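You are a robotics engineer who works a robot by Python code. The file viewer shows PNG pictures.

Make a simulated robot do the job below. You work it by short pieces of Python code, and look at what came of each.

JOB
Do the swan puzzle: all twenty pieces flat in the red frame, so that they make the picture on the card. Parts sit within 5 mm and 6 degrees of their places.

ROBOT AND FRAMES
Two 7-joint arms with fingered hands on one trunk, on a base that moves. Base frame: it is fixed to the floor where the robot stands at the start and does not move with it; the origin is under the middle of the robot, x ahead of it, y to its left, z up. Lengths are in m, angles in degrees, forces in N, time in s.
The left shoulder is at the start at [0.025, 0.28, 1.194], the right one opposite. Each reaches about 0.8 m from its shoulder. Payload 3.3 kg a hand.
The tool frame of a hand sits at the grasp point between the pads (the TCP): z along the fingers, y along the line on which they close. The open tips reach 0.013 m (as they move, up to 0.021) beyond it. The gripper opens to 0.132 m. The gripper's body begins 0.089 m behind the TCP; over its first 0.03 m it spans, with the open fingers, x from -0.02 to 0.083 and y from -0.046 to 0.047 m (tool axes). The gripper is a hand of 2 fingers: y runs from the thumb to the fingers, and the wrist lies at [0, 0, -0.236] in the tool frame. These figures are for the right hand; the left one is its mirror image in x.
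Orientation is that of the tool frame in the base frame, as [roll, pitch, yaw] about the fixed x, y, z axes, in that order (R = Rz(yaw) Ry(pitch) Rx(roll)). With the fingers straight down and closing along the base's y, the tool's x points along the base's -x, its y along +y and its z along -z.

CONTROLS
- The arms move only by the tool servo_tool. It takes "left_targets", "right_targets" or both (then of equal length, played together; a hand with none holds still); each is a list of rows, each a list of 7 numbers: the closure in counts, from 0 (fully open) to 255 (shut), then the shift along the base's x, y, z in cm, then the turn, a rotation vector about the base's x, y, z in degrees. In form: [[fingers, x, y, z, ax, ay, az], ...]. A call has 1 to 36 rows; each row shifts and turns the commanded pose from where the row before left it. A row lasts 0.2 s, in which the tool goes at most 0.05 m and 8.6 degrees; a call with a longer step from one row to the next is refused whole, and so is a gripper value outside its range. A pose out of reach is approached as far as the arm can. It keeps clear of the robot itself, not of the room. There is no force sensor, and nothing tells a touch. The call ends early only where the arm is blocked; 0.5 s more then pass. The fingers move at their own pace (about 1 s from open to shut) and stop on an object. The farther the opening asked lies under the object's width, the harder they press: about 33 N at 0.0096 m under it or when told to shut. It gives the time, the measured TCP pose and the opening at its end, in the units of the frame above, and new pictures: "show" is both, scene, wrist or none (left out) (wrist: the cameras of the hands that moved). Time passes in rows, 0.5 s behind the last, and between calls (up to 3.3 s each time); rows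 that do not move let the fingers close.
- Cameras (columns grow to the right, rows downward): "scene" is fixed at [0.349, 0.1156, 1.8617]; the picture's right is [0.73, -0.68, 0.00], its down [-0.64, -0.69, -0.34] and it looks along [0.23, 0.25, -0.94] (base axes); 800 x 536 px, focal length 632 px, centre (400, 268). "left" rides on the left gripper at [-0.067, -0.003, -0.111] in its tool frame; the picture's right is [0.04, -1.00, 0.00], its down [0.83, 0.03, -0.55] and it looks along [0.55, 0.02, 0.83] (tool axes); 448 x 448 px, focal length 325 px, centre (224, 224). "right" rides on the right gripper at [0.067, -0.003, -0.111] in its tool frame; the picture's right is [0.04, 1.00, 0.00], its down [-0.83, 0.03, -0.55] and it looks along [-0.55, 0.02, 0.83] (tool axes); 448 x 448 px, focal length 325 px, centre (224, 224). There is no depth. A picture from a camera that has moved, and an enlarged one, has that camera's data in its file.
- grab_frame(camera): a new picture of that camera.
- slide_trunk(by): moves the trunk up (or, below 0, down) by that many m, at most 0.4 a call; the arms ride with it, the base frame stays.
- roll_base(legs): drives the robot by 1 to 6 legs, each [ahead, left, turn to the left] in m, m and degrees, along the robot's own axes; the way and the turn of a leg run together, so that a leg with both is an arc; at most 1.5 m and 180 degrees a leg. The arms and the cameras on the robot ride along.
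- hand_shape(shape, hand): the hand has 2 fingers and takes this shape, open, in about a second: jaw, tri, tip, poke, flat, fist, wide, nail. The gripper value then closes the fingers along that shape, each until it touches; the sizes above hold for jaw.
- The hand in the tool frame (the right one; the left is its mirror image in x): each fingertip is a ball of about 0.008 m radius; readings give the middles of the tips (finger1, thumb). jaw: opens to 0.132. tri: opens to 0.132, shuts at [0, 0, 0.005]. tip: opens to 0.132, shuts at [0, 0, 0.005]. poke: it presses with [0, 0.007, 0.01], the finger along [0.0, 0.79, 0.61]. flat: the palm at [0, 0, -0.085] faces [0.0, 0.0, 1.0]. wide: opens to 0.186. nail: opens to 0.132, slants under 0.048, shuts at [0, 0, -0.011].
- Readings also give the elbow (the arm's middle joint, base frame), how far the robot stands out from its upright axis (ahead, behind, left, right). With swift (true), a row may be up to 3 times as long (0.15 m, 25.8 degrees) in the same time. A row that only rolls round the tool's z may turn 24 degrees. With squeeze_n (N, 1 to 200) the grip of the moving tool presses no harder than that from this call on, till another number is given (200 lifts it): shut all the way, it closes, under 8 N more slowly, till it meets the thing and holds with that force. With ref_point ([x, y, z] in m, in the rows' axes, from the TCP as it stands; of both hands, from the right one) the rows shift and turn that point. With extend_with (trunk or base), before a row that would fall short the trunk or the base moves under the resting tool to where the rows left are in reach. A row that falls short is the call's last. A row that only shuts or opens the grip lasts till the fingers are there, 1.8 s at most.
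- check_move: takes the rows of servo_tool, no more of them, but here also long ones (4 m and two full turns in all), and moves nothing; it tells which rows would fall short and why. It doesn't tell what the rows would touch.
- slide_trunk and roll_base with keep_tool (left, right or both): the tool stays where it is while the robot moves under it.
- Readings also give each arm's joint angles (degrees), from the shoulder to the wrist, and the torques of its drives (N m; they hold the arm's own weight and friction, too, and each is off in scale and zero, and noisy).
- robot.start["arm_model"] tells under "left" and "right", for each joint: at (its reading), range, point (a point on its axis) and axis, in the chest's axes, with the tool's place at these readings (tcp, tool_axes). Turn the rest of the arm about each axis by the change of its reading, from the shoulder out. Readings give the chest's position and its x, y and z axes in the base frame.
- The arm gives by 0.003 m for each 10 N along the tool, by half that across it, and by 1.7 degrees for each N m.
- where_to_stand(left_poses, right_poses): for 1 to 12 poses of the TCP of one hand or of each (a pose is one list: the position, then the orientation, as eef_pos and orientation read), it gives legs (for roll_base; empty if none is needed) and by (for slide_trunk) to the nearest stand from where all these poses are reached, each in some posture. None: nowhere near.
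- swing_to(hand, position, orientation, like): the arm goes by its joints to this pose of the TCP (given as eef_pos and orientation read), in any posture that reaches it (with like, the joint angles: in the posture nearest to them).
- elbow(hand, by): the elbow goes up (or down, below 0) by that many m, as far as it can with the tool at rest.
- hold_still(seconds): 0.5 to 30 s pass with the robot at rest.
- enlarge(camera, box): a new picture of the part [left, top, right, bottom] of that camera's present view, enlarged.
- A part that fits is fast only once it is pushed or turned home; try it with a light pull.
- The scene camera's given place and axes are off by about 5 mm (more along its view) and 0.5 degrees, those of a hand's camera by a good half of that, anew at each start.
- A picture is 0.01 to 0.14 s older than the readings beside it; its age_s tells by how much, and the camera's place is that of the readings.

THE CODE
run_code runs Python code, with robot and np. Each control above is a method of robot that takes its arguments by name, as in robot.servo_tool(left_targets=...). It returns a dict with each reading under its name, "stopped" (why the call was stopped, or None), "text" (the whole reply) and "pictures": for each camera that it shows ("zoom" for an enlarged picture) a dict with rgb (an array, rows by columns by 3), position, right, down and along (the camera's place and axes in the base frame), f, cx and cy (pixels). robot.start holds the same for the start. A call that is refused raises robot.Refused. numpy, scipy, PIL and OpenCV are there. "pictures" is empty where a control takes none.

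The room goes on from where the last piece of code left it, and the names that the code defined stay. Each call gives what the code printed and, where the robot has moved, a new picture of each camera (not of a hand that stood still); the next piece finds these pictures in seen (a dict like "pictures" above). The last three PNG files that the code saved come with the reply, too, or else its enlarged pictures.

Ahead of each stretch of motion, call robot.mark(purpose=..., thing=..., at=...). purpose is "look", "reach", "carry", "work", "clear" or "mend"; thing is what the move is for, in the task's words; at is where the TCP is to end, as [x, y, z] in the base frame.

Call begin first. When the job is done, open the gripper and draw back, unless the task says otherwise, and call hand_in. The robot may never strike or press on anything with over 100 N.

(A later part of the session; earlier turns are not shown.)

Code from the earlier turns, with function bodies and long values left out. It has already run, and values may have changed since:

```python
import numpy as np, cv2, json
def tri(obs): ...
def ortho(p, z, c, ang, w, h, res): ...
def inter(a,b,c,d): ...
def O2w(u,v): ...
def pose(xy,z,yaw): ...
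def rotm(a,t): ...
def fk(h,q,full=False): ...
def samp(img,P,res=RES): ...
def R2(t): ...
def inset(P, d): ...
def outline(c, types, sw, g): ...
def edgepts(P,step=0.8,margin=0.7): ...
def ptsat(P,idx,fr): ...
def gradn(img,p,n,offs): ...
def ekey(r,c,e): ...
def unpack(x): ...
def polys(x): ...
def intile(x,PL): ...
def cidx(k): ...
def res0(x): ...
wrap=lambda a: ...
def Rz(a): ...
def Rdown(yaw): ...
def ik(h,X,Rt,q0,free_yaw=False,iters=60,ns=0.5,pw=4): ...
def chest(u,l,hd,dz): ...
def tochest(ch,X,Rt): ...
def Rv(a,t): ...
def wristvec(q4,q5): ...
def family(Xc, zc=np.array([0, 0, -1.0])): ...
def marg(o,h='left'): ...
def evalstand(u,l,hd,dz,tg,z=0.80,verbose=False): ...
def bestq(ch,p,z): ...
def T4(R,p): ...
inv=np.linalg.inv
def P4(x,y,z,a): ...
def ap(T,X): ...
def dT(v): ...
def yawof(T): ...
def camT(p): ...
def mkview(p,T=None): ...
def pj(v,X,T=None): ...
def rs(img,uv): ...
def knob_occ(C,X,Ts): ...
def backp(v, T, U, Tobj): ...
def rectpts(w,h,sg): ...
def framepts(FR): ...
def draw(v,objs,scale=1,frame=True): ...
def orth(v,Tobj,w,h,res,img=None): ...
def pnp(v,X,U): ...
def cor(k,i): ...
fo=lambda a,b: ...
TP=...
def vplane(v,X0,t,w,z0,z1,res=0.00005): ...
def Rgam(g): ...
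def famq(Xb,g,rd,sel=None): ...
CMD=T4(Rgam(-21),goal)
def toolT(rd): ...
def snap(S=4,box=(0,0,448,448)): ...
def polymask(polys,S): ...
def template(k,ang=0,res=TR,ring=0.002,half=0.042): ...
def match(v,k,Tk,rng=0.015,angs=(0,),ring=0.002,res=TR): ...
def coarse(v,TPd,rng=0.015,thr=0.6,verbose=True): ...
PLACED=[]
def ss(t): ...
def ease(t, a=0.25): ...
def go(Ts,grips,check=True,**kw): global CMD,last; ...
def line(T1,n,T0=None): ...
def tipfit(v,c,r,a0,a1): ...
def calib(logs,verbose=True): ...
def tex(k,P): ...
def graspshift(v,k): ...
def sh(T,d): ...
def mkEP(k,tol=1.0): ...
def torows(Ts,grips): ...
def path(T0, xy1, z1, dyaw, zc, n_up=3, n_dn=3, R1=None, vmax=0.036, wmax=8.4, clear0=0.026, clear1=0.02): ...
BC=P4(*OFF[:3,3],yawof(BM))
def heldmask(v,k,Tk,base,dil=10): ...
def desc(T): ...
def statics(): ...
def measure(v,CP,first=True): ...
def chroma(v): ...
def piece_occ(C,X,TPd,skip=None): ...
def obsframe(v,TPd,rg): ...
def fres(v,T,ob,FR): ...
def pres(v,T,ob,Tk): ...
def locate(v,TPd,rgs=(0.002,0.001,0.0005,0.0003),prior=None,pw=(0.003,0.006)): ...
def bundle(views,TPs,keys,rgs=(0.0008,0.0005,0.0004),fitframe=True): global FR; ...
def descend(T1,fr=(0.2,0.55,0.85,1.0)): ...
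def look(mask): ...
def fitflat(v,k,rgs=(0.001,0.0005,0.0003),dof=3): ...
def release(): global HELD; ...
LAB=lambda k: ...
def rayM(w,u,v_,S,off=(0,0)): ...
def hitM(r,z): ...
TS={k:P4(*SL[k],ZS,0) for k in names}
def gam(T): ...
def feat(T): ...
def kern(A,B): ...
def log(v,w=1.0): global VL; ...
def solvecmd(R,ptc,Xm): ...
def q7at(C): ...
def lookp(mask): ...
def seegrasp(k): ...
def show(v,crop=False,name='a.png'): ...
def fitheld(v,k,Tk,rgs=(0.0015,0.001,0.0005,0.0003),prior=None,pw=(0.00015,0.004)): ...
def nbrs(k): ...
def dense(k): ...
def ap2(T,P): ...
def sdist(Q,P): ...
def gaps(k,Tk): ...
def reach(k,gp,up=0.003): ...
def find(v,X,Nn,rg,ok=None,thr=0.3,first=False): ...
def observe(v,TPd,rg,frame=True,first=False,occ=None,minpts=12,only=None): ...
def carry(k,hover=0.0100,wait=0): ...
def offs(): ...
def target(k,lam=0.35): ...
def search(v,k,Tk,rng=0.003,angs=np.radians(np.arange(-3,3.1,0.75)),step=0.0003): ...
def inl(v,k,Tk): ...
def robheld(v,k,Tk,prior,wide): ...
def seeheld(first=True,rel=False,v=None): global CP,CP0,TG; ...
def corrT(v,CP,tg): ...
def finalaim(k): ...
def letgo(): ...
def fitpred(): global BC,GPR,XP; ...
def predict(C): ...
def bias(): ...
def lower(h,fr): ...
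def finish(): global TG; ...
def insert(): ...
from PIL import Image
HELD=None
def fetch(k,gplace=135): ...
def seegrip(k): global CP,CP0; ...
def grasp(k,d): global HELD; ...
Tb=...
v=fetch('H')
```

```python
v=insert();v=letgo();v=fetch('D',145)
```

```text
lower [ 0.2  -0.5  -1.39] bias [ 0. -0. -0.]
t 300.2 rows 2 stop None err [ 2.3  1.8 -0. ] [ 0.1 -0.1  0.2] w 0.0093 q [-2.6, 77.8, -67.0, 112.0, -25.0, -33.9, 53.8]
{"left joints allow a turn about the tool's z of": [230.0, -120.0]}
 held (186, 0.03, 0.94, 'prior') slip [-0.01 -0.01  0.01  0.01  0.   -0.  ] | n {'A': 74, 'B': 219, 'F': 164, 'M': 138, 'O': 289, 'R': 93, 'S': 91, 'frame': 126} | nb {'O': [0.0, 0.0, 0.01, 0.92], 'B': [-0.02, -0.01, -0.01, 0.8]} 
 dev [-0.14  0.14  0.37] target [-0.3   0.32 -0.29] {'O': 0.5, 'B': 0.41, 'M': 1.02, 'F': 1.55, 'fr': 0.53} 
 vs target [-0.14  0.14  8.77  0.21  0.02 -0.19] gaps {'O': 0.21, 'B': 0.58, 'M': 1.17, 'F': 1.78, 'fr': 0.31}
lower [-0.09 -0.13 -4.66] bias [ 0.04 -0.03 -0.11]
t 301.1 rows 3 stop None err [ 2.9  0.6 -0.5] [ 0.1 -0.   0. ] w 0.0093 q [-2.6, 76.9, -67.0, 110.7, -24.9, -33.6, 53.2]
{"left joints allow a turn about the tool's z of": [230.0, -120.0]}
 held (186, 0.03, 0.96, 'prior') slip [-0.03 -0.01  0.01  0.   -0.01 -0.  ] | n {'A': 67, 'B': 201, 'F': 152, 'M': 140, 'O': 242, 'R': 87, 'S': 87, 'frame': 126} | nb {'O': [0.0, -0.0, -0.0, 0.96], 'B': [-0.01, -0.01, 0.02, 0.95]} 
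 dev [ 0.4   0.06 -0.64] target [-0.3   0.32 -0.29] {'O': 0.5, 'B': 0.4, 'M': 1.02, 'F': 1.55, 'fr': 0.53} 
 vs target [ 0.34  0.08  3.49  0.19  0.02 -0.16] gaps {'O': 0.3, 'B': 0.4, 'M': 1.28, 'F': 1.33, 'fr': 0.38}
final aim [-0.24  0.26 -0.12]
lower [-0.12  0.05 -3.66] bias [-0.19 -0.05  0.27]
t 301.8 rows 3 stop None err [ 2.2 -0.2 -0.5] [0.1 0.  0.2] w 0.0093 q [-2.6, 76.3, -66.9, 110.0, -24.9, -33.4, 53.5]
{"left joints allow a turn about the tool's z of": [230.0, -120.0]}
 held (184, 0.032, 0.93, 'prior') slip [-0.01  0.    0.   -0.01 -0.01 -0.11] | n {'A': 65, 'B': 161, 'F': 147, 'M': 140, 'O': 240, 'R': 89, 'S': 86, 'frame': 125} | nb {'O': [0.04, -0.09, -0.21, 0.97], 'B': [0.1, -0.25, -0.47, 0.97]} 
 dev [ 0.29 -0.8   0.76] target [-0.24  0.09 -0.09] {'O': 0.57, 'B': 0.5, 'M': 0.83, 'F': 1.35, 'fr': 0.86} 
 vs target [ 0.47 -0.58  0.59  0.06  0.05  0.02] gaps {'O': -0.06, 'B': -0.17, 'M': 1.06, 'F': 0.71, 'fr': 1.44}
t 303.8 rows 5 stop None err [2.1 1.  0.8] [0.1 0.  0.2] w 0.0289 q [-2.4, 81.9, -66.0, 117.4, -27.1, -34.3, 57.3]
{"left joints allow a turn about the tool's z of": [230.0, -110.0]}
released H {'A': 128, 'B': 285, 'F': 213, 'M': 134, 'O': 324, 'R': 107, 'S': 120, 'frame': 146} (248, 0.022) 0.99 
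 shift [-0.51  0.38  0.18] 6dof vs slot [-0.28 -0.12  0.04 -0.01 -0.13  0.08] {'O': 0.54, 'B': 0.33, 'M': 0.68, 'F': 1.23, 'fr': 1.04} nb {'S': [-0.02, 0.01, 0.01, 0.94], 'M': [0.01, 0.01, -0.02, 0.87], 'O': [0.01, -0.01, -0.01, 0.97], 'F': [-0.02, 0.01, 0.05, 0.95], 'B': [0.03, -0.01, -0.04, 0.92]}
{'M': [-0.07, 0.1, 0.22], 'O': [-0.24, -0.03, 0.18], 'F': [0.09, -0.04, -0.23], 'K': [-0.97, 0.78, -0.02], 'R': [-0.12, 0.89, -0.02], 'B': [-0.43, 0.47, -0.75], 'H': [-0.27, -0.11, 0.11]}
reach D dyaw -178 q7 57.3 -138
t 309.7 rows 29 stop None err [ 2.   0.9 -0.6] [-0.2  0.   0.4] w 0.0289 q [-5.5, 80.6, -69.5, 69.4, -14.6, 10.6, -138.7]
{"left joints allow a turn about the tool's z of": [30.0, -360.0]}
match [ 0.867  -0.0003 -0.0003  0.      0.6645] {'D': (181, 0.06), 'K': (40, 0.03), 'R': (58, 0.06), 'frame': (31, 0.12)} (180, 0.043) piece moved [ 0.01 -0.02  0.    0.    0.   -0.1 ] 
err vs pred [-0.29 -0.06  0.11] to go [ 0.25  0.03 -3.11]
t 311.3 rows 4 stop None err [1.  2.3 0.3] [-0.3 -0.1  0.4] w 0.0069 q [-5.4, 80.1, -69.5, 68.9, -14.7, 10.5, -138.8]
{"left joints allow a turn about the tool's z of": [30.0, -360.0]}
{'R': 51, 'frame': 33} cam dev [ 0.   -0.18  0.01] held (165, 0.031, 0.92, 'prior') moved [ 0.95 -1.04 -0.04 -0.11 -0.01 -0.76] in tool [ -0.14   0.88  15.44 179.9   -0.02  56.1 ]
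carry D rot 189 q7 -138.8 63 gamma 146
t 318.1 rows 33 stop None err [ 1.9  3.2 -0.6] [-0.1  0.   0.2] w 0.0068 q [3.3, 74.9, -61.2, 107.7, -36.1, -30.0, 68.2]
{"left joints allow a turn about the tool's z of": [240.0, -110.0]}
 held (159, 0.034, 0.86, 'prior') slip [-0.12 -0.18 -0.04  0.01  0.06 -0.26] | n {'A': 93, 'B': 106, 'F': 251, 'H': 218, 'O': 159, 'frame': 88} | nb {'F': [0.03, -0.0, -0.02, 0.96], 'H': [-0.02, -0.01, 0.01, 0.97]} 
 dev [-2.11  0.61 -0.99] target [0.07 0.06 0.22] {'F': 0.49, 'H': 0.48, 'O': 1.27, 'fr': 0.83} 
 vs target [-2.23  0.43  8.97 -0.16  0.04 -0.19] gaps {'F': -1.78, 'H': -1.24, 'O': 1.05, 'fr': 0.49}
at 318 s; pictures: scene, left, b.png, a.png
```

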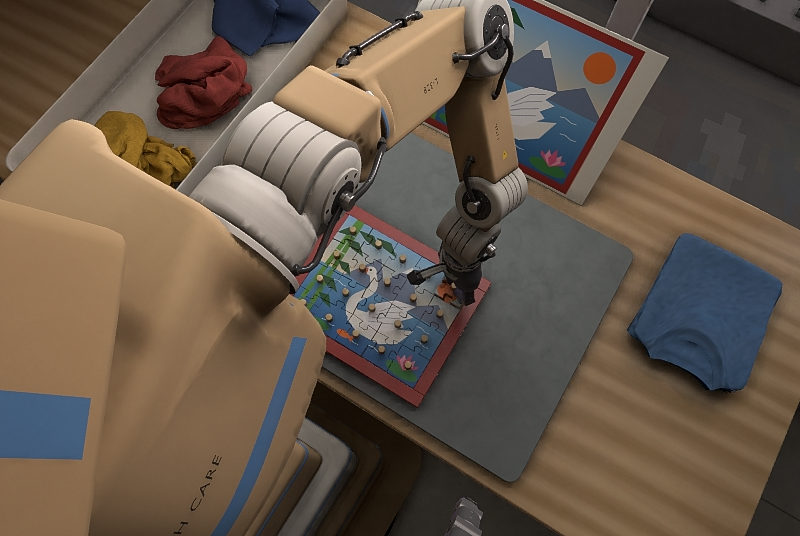

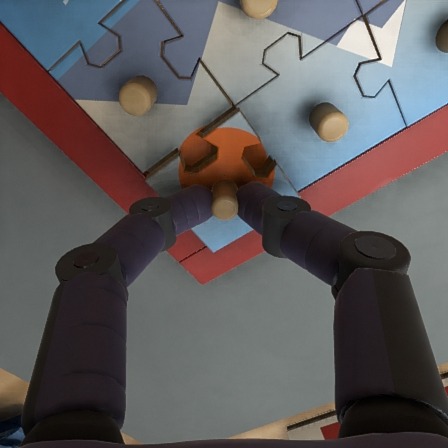

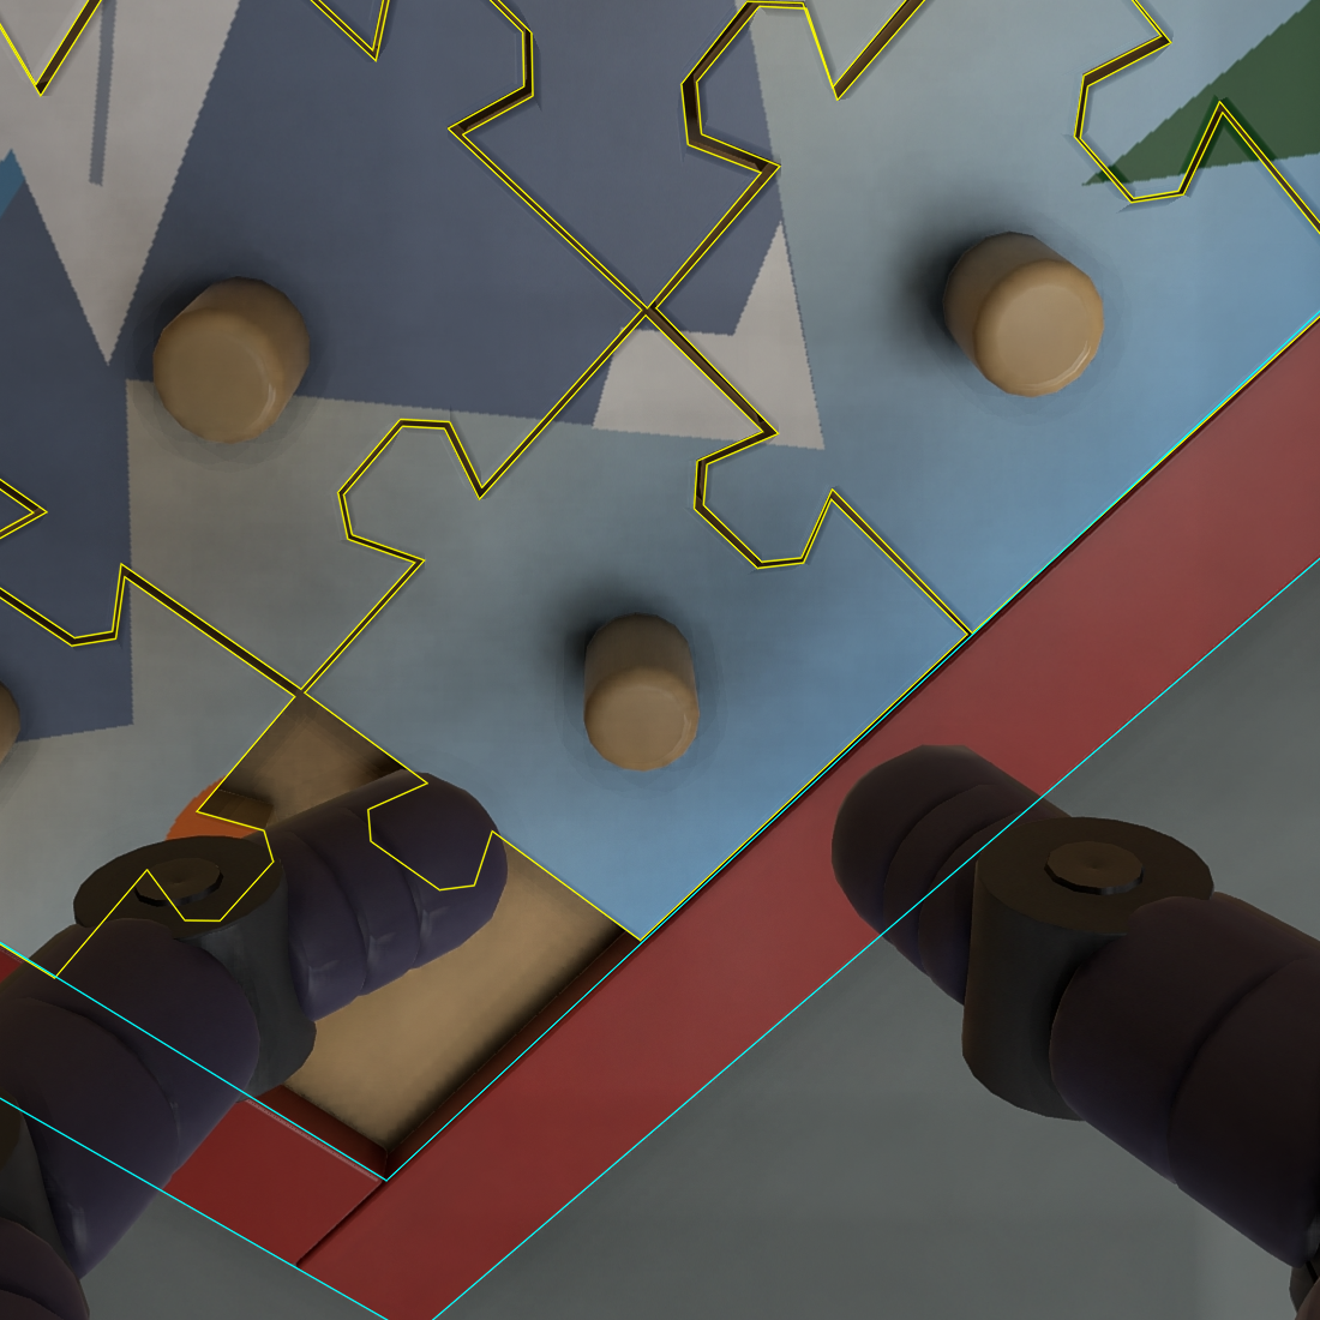

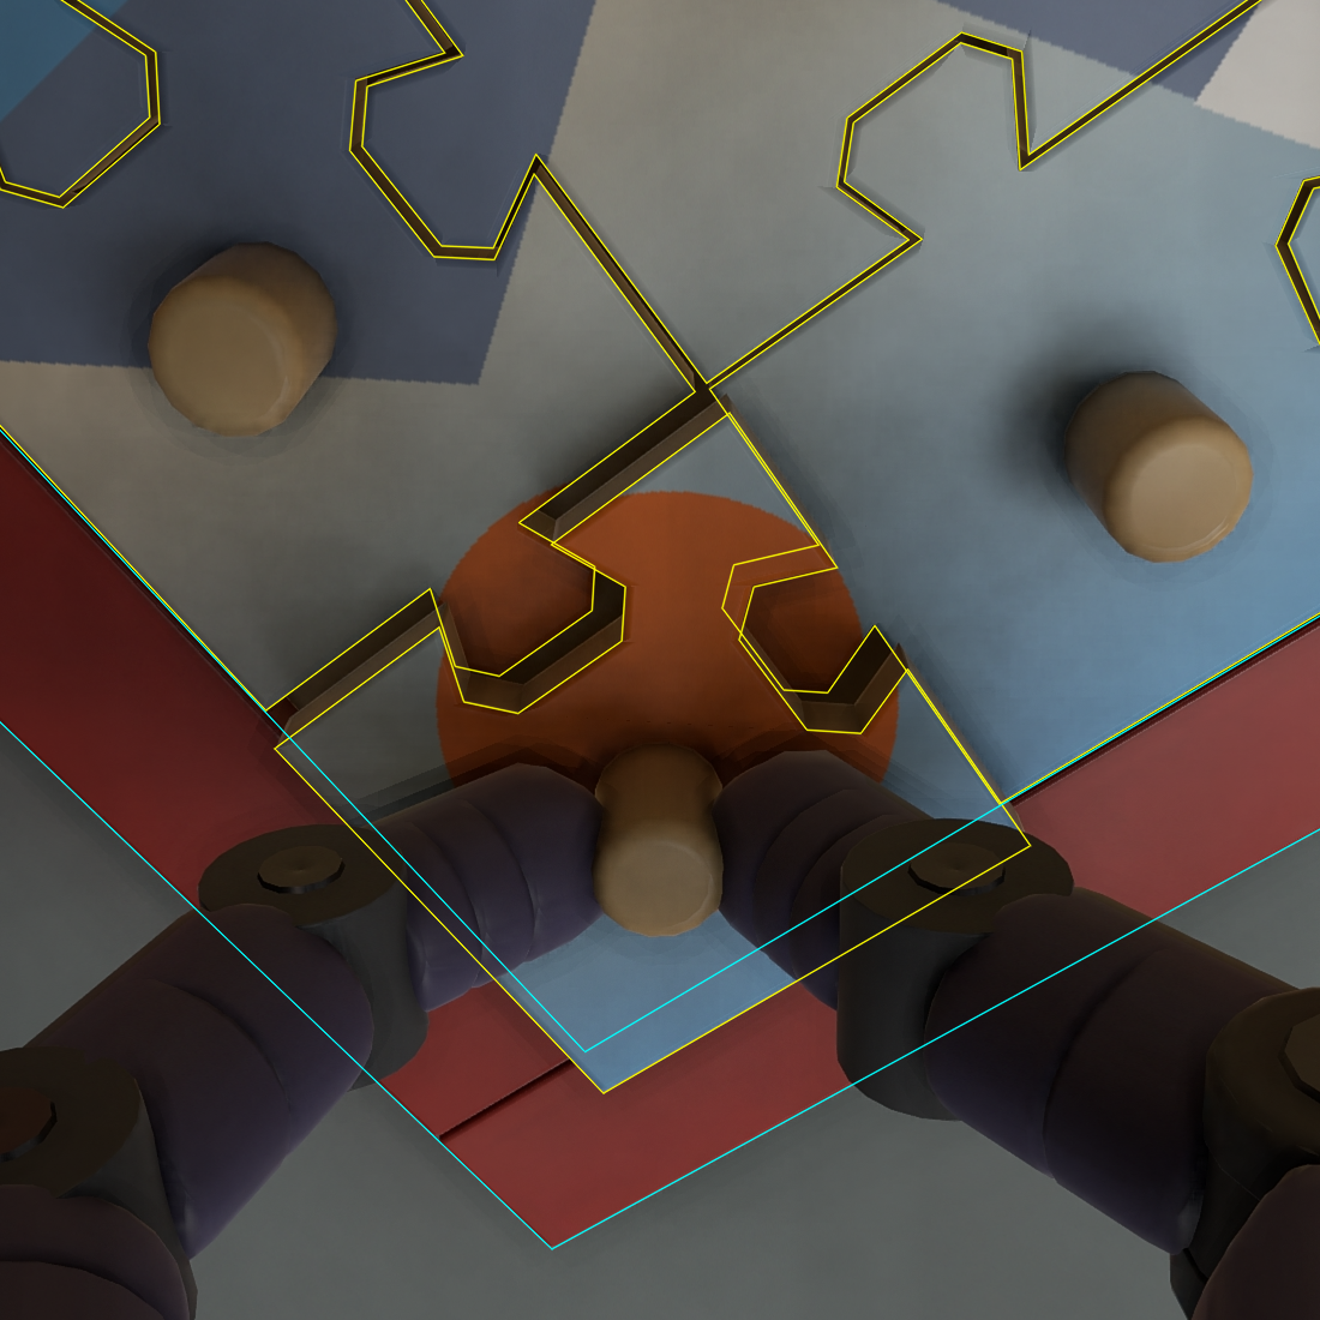

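```python
v=insert();v=letgo()
```

```text
lower [ 0.21 -2.26 -0.57] bias [ 0.  0. -0.]
t 318.7 rows 2 stop None err [ 1.8  2.4 -0.5] [-0.1  0.   0.1] w 0.0068 q [3.6, 74.6, -61.1, 107.5, -36.5, -29.9, 68.3]
{"left joints allow a turn about the tool's z of": [240.0, -110.0]}
 held (163, 0.035, 0.87, 'prior') slip [-0.   -0.01  0.    0.    0.    0.02] | n {'A': 92, 'B': 100, 'F': 243, 'H': 279, 'O': 153, 'frame': 88} | nb {'F': [0.01, -0.0, 0.01, 0.96], 'H': [0.01, -0.01, 0.01, 0.97]} 
 dev [0.14 0.43 0.27] target [0.07 0.06 0.22] {'F': 0.49, 'H': 0.49, 'O': 1.27, 'fr': 0.83} 
 vs target [ 0.15  0.44  8.68 -0.15 -0.01 -0.13] gaps {'F': 0.43, 'H': -0.0, 'O': 1.62, 'fr': 0.45}
lower [-0.3   0.02 -4.6 ] bias [-0.04 -0.13 -0.08]
t 319.7 rows 3 stop None err [ 1.8  2.5 -1.1] [0.1 0.1 0.3] w 0.0068 q [3.5, 73.8, -61.2, 106.3, -36.3, -29.8, 67.9]
{"left joints allow a turn about the tool's z of": [240.0, -110.0]}
 held (164, 0.032, 0.88, 'prior') slip [-0.01 -0.01  0.02  0.02 -0.05 -0.01] | n {'A': 90, 'B': 98, 'F': 189, 'H': 210, 'O': 156, 'frame': 86} | nb {'F': [-0.0, -0.08, 0.11, 0.99], 'H': [-0.0, 0.0, 0.02, 1.0]} 
 dev [-0.28 -0.16 -0.22] target [0.05 0.03 0.18] {'F': 0.51, 'H': 0.53, 'O': 1.23, 'fr': 0.88} 
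 vs target [-0.22  0.01  3.89 -0.17  0.05  0.18] gaps {'F': 0.34, 'H': 0.55, 'O': 1.07, 'fr': 0.79}
final aim [0.04 0.02 0.07]
lower [ 0.03 -0.11 -3.86] bias [0.11 0.01 0.07]
t 320.4 rows 3 stop None err [3.1 3.6 0.6] [0.1 0.1 0.6] w 0.0068 q [3.5, 73.3, -61.2, 105.5, -36.0, -29.6, 67.5]
{"left joints allow a turn about the tool's z of": [240.0, -110.0]}
 held (164, 0.029, 0.88, 'prior') slip [ 0.01  0.03 -0.01 -0.01  0.01 -0.02] | n {'A': 86, 'B': 95, 'F': 187, 'H': 209, 'O': 153, 'frame': 85} | nb {'F': [0.0, -0.01, 0.01, 0.98], 'H': [-0.0, -0.0, -0.01, 0.99]} 
 dev [0.1  0.12 0.84] target [0.04 0.02 0.19] {'F': 0.51, 'H': 0.52, 'O': 1.22, 'fr': 0.89} 
 vs target [ 0.    0.15  0.86 -0.21  0.08  0.17] gaps {'F': 0.49, 'H': 0.43, 'O': 1.32, 'fr': 0.66}
t 322.7 rows 5 stop None err [ 1.7  3.6 -1. ] [ 0.1 -0.   0.6] w 0.0278 q [4.1, 78.2, -59.9, 112.8, -39.5, -30.2, 72.4]
{"left joints allow a turn about the tool's z of": [240.0, -100.0]}
released D {'A': 100, 'B': 117, 'F': 267, 'H': 298, 'O': 156, 'frame': 109} (233, 0.021) 0.9 
 shift [-0.33  0.18 -0.02] 6dof vs slot [-0.32  0.32  0.12 -0.21 -0.12  0.28] {'F': 0.12, 'H': 0.35, 'O': 1.16, 'fr': 0.49} nb {'O': [0.0, -0.0, -0.03, 0.96], 'F': [0.0, 0.01, 0.01, 0.97], 'B': [0.02, -0.01, -0.02, 0.99], 'H': [0.0, -0.01, -0.05, 0.96]}
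{'O': [-0.24, -0.03, 0.15], 'F': [0.12, -0.13, -0.11], 'K': [-0.97, 0.78, -0.02], 'R': [-0.12, 0.89, -0.02], 'B': [-0.41, 0.46, -0.77], 'H': [-0.29, -0.13, 0.1], 'D': [-0.28, 0.35, 0.34]}
at 323 s; pictures: scene, left, a.png, b.png
```

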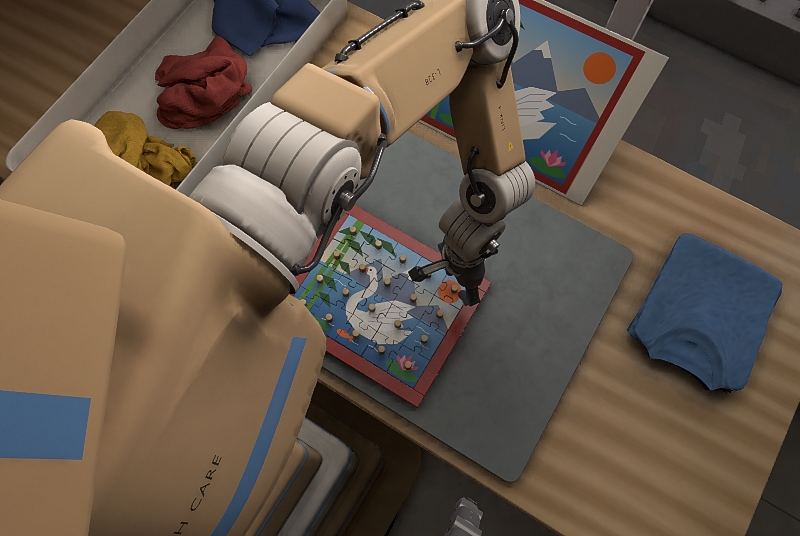

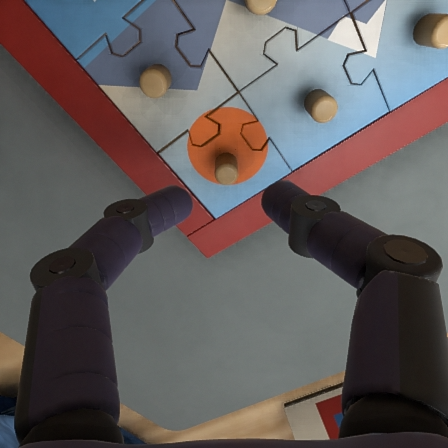

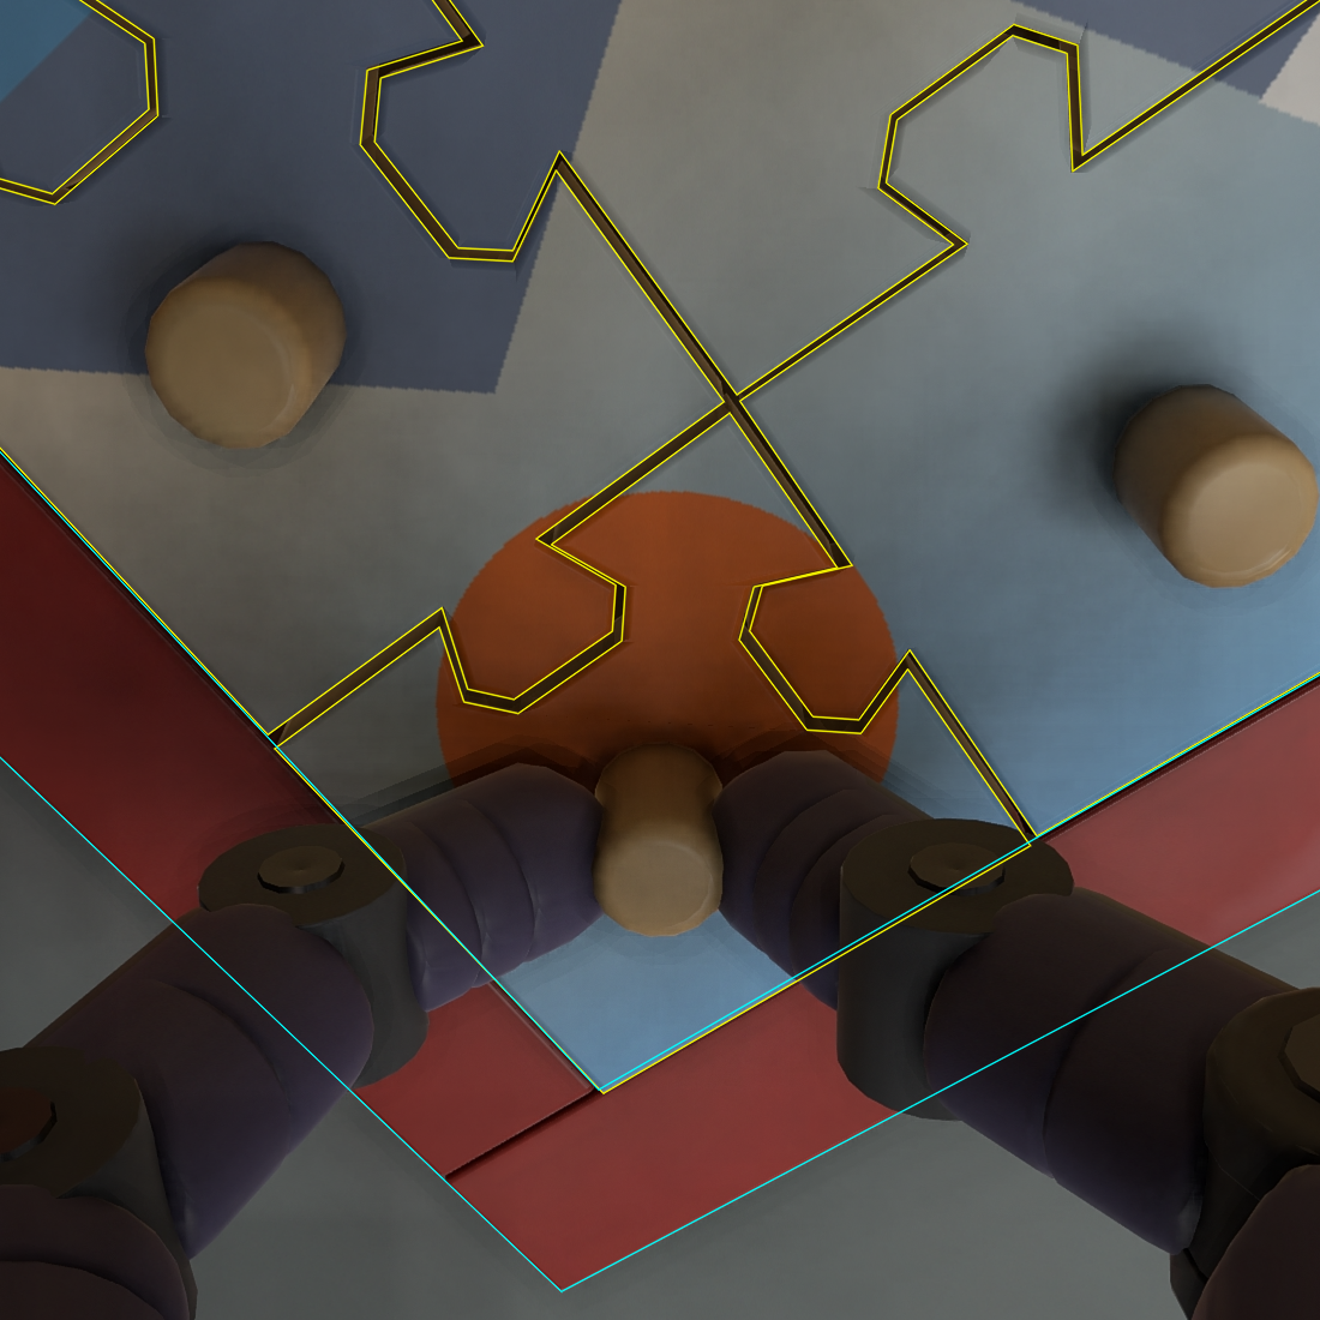

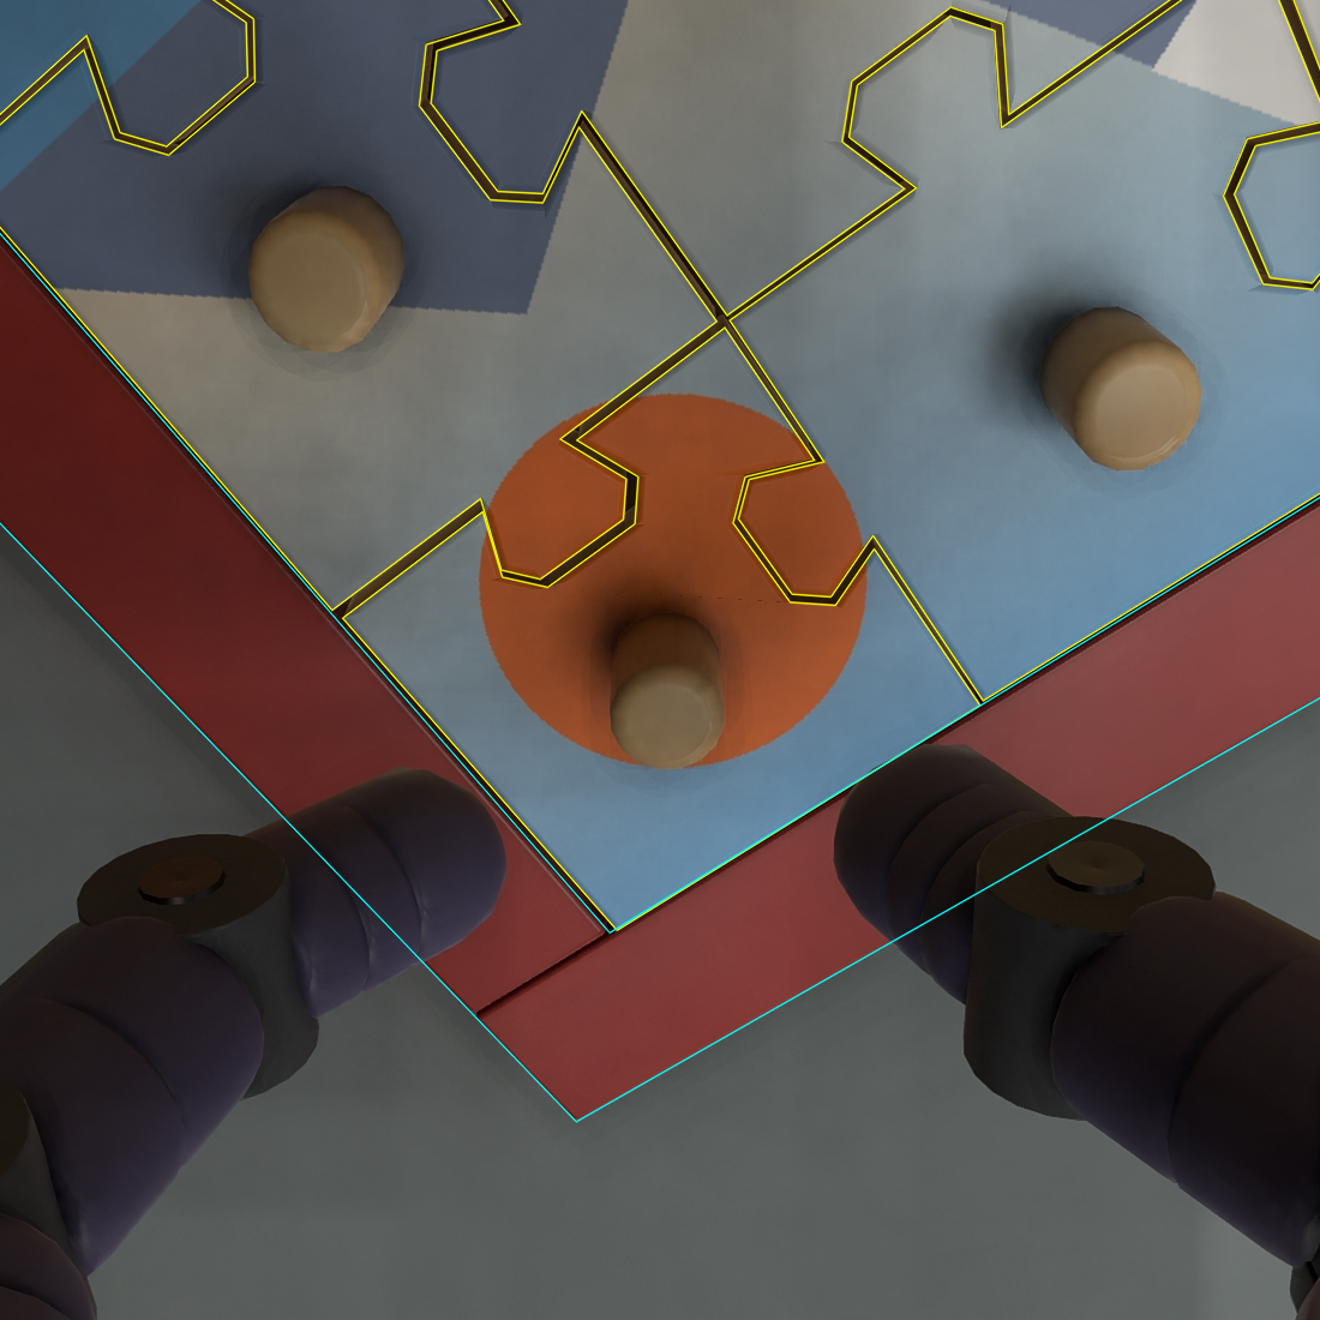

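```python
C=sh(CMD,BC[:3,:3]@np.array([0.13,-0.02,0.13]))
n=8;Ts=[];p0=CMD[:3,3].copy();dp=C[:3,3]-p0
for i in range(1,n+1):
    t=i/n;sz=np.sin(t*np.pi/2)**1.3;sx=t*t*(3-2*t)
    T=CMD.copy();T[:3,3]=p0+dp*np.array([sx,sx,sz]);Ts.append(T)
print(robot.check_move(left_targets=torows(Ts,[170,130,90,50,20,0,0,0]))['text'][:300])
robot.mark(purpose='clear',thing='the finished swan puzzle',at=[float(a) for a in C[:3,3]])
r=go(Ts,[170,130,90,50,20,0,0,0])
z=robot.enlarge(camera='scene',box=[280,190,510,420])
Image.fromarray(z['pictures']['zoom']['rgb']).resize((1000,1000),Image.BICUBIC).save('c.png')
print({k:desc(inv(TS[k])@TP[k])[[0,1,5]].tolist() for k in PLACED},len(PLACED))
```

```text
every row is in reach
left fingertips at the last pose, as now bent (base frame): [[0.652, 0.142, 0.979], [0.666, 0.184, 0.979]]
t 324.7 rows 8 stop None err [ 1.9  2.9 -1. ] [0.1 0.1 0.6] w 0.131 q [47.4, 71.3, -60.4, 115.4, -85.0, -16.4, 96.9]
{"left joints allow a turn about the tool's z of": [270.0, -70.0]}
{'P': [-0.01, -0.17, -0.05], 'T': [-0.36, 0.1, 0.12], 'I': [-0.33, 0.39, -0.76], 'E': [0.55, 0.13, -0.04], 'N': [0.76, -0.27, 0.08], 'L': [-0.53, -0.34, 0.04], 'G': [-0.78, 0.22, 0.05], 'C': [0.03, 0.37, -0.2], 'S': [0.48, -0.13, 0.29], 'A': [0.15, -0.14, 0.18], 'Q': [-0.53, -0.22, 0.3], 'J': [-0.54, 0.57, -0.16], 'M': [-0.07, 0.1, 0.22], 'O': [-0.24, -0.03, 0.15], 'F': [0.12, -0.13, -0.11], 'K': [-0.97, 0.78, -0.02], 'R': [-0.12, 0.89, -0.02], 'B': [-0.41, 0.46, -0.77], 'H': [-0.29, -0.13, 0.1], 'D': [-0.28, 0.35, 0.34]} 20
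at 325 s; pictures: scene, left, c.png
```

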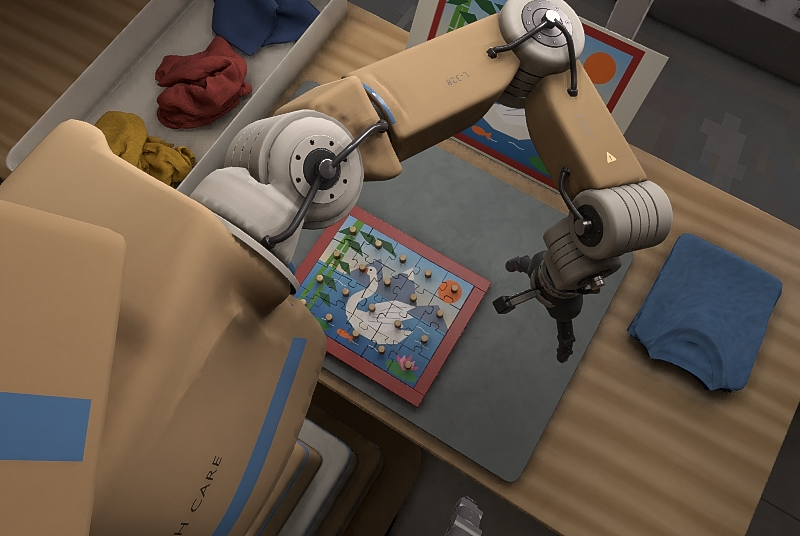

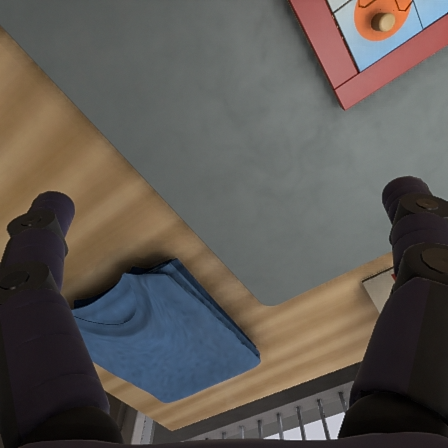

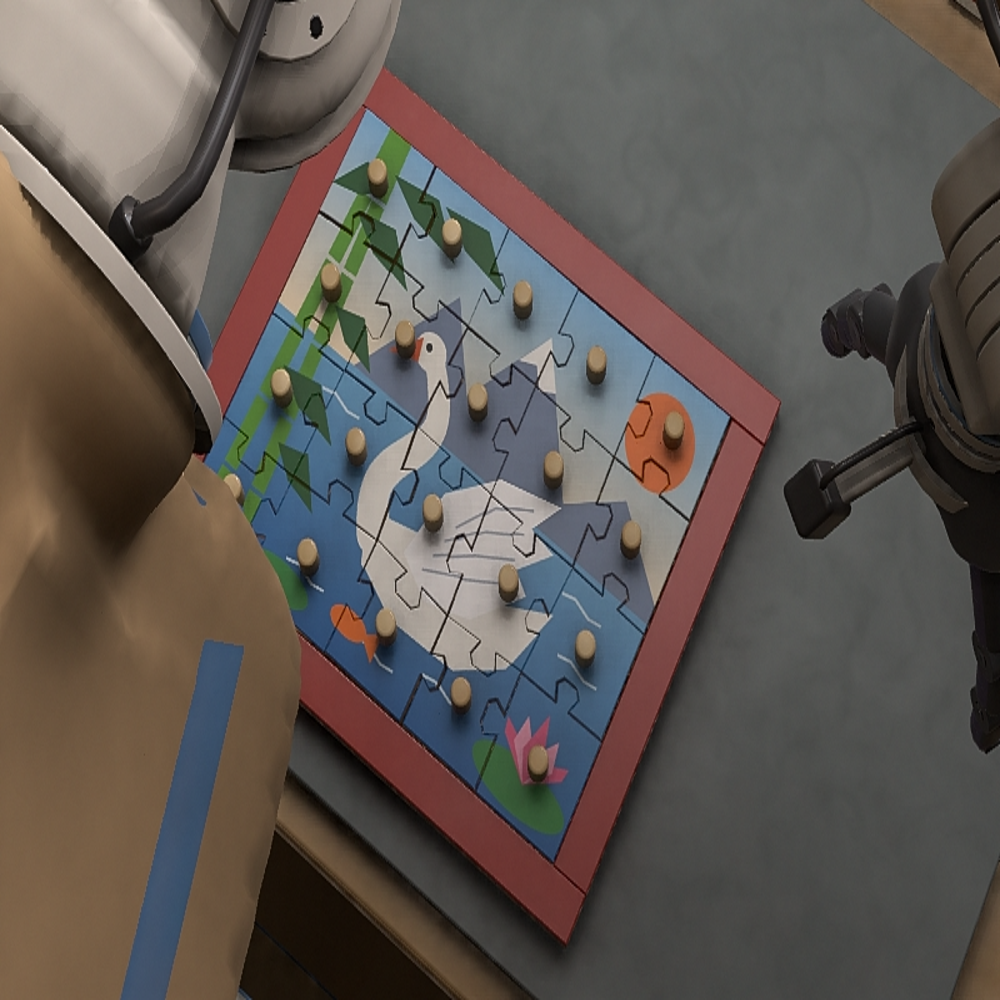

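```python
a=robot.start['pictures']['scene']['rgb'];b=robot.grab_frame(camera='scene')['pictures']['scene']['rgb']
Image.fromarray(np.vstack([a,b]).astype('uint8')).save('c.png')
```

```text
at 325 s; pictures: c.png
```

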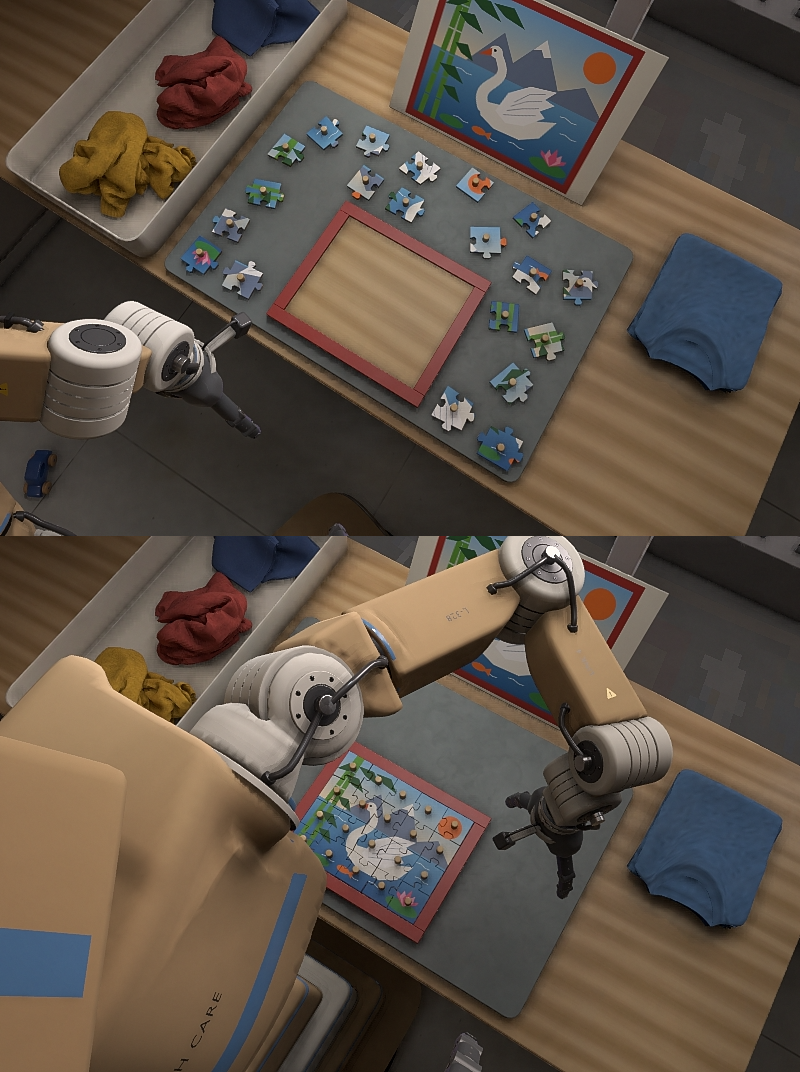

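Request:
hand_in()

```text
Handed in.
```

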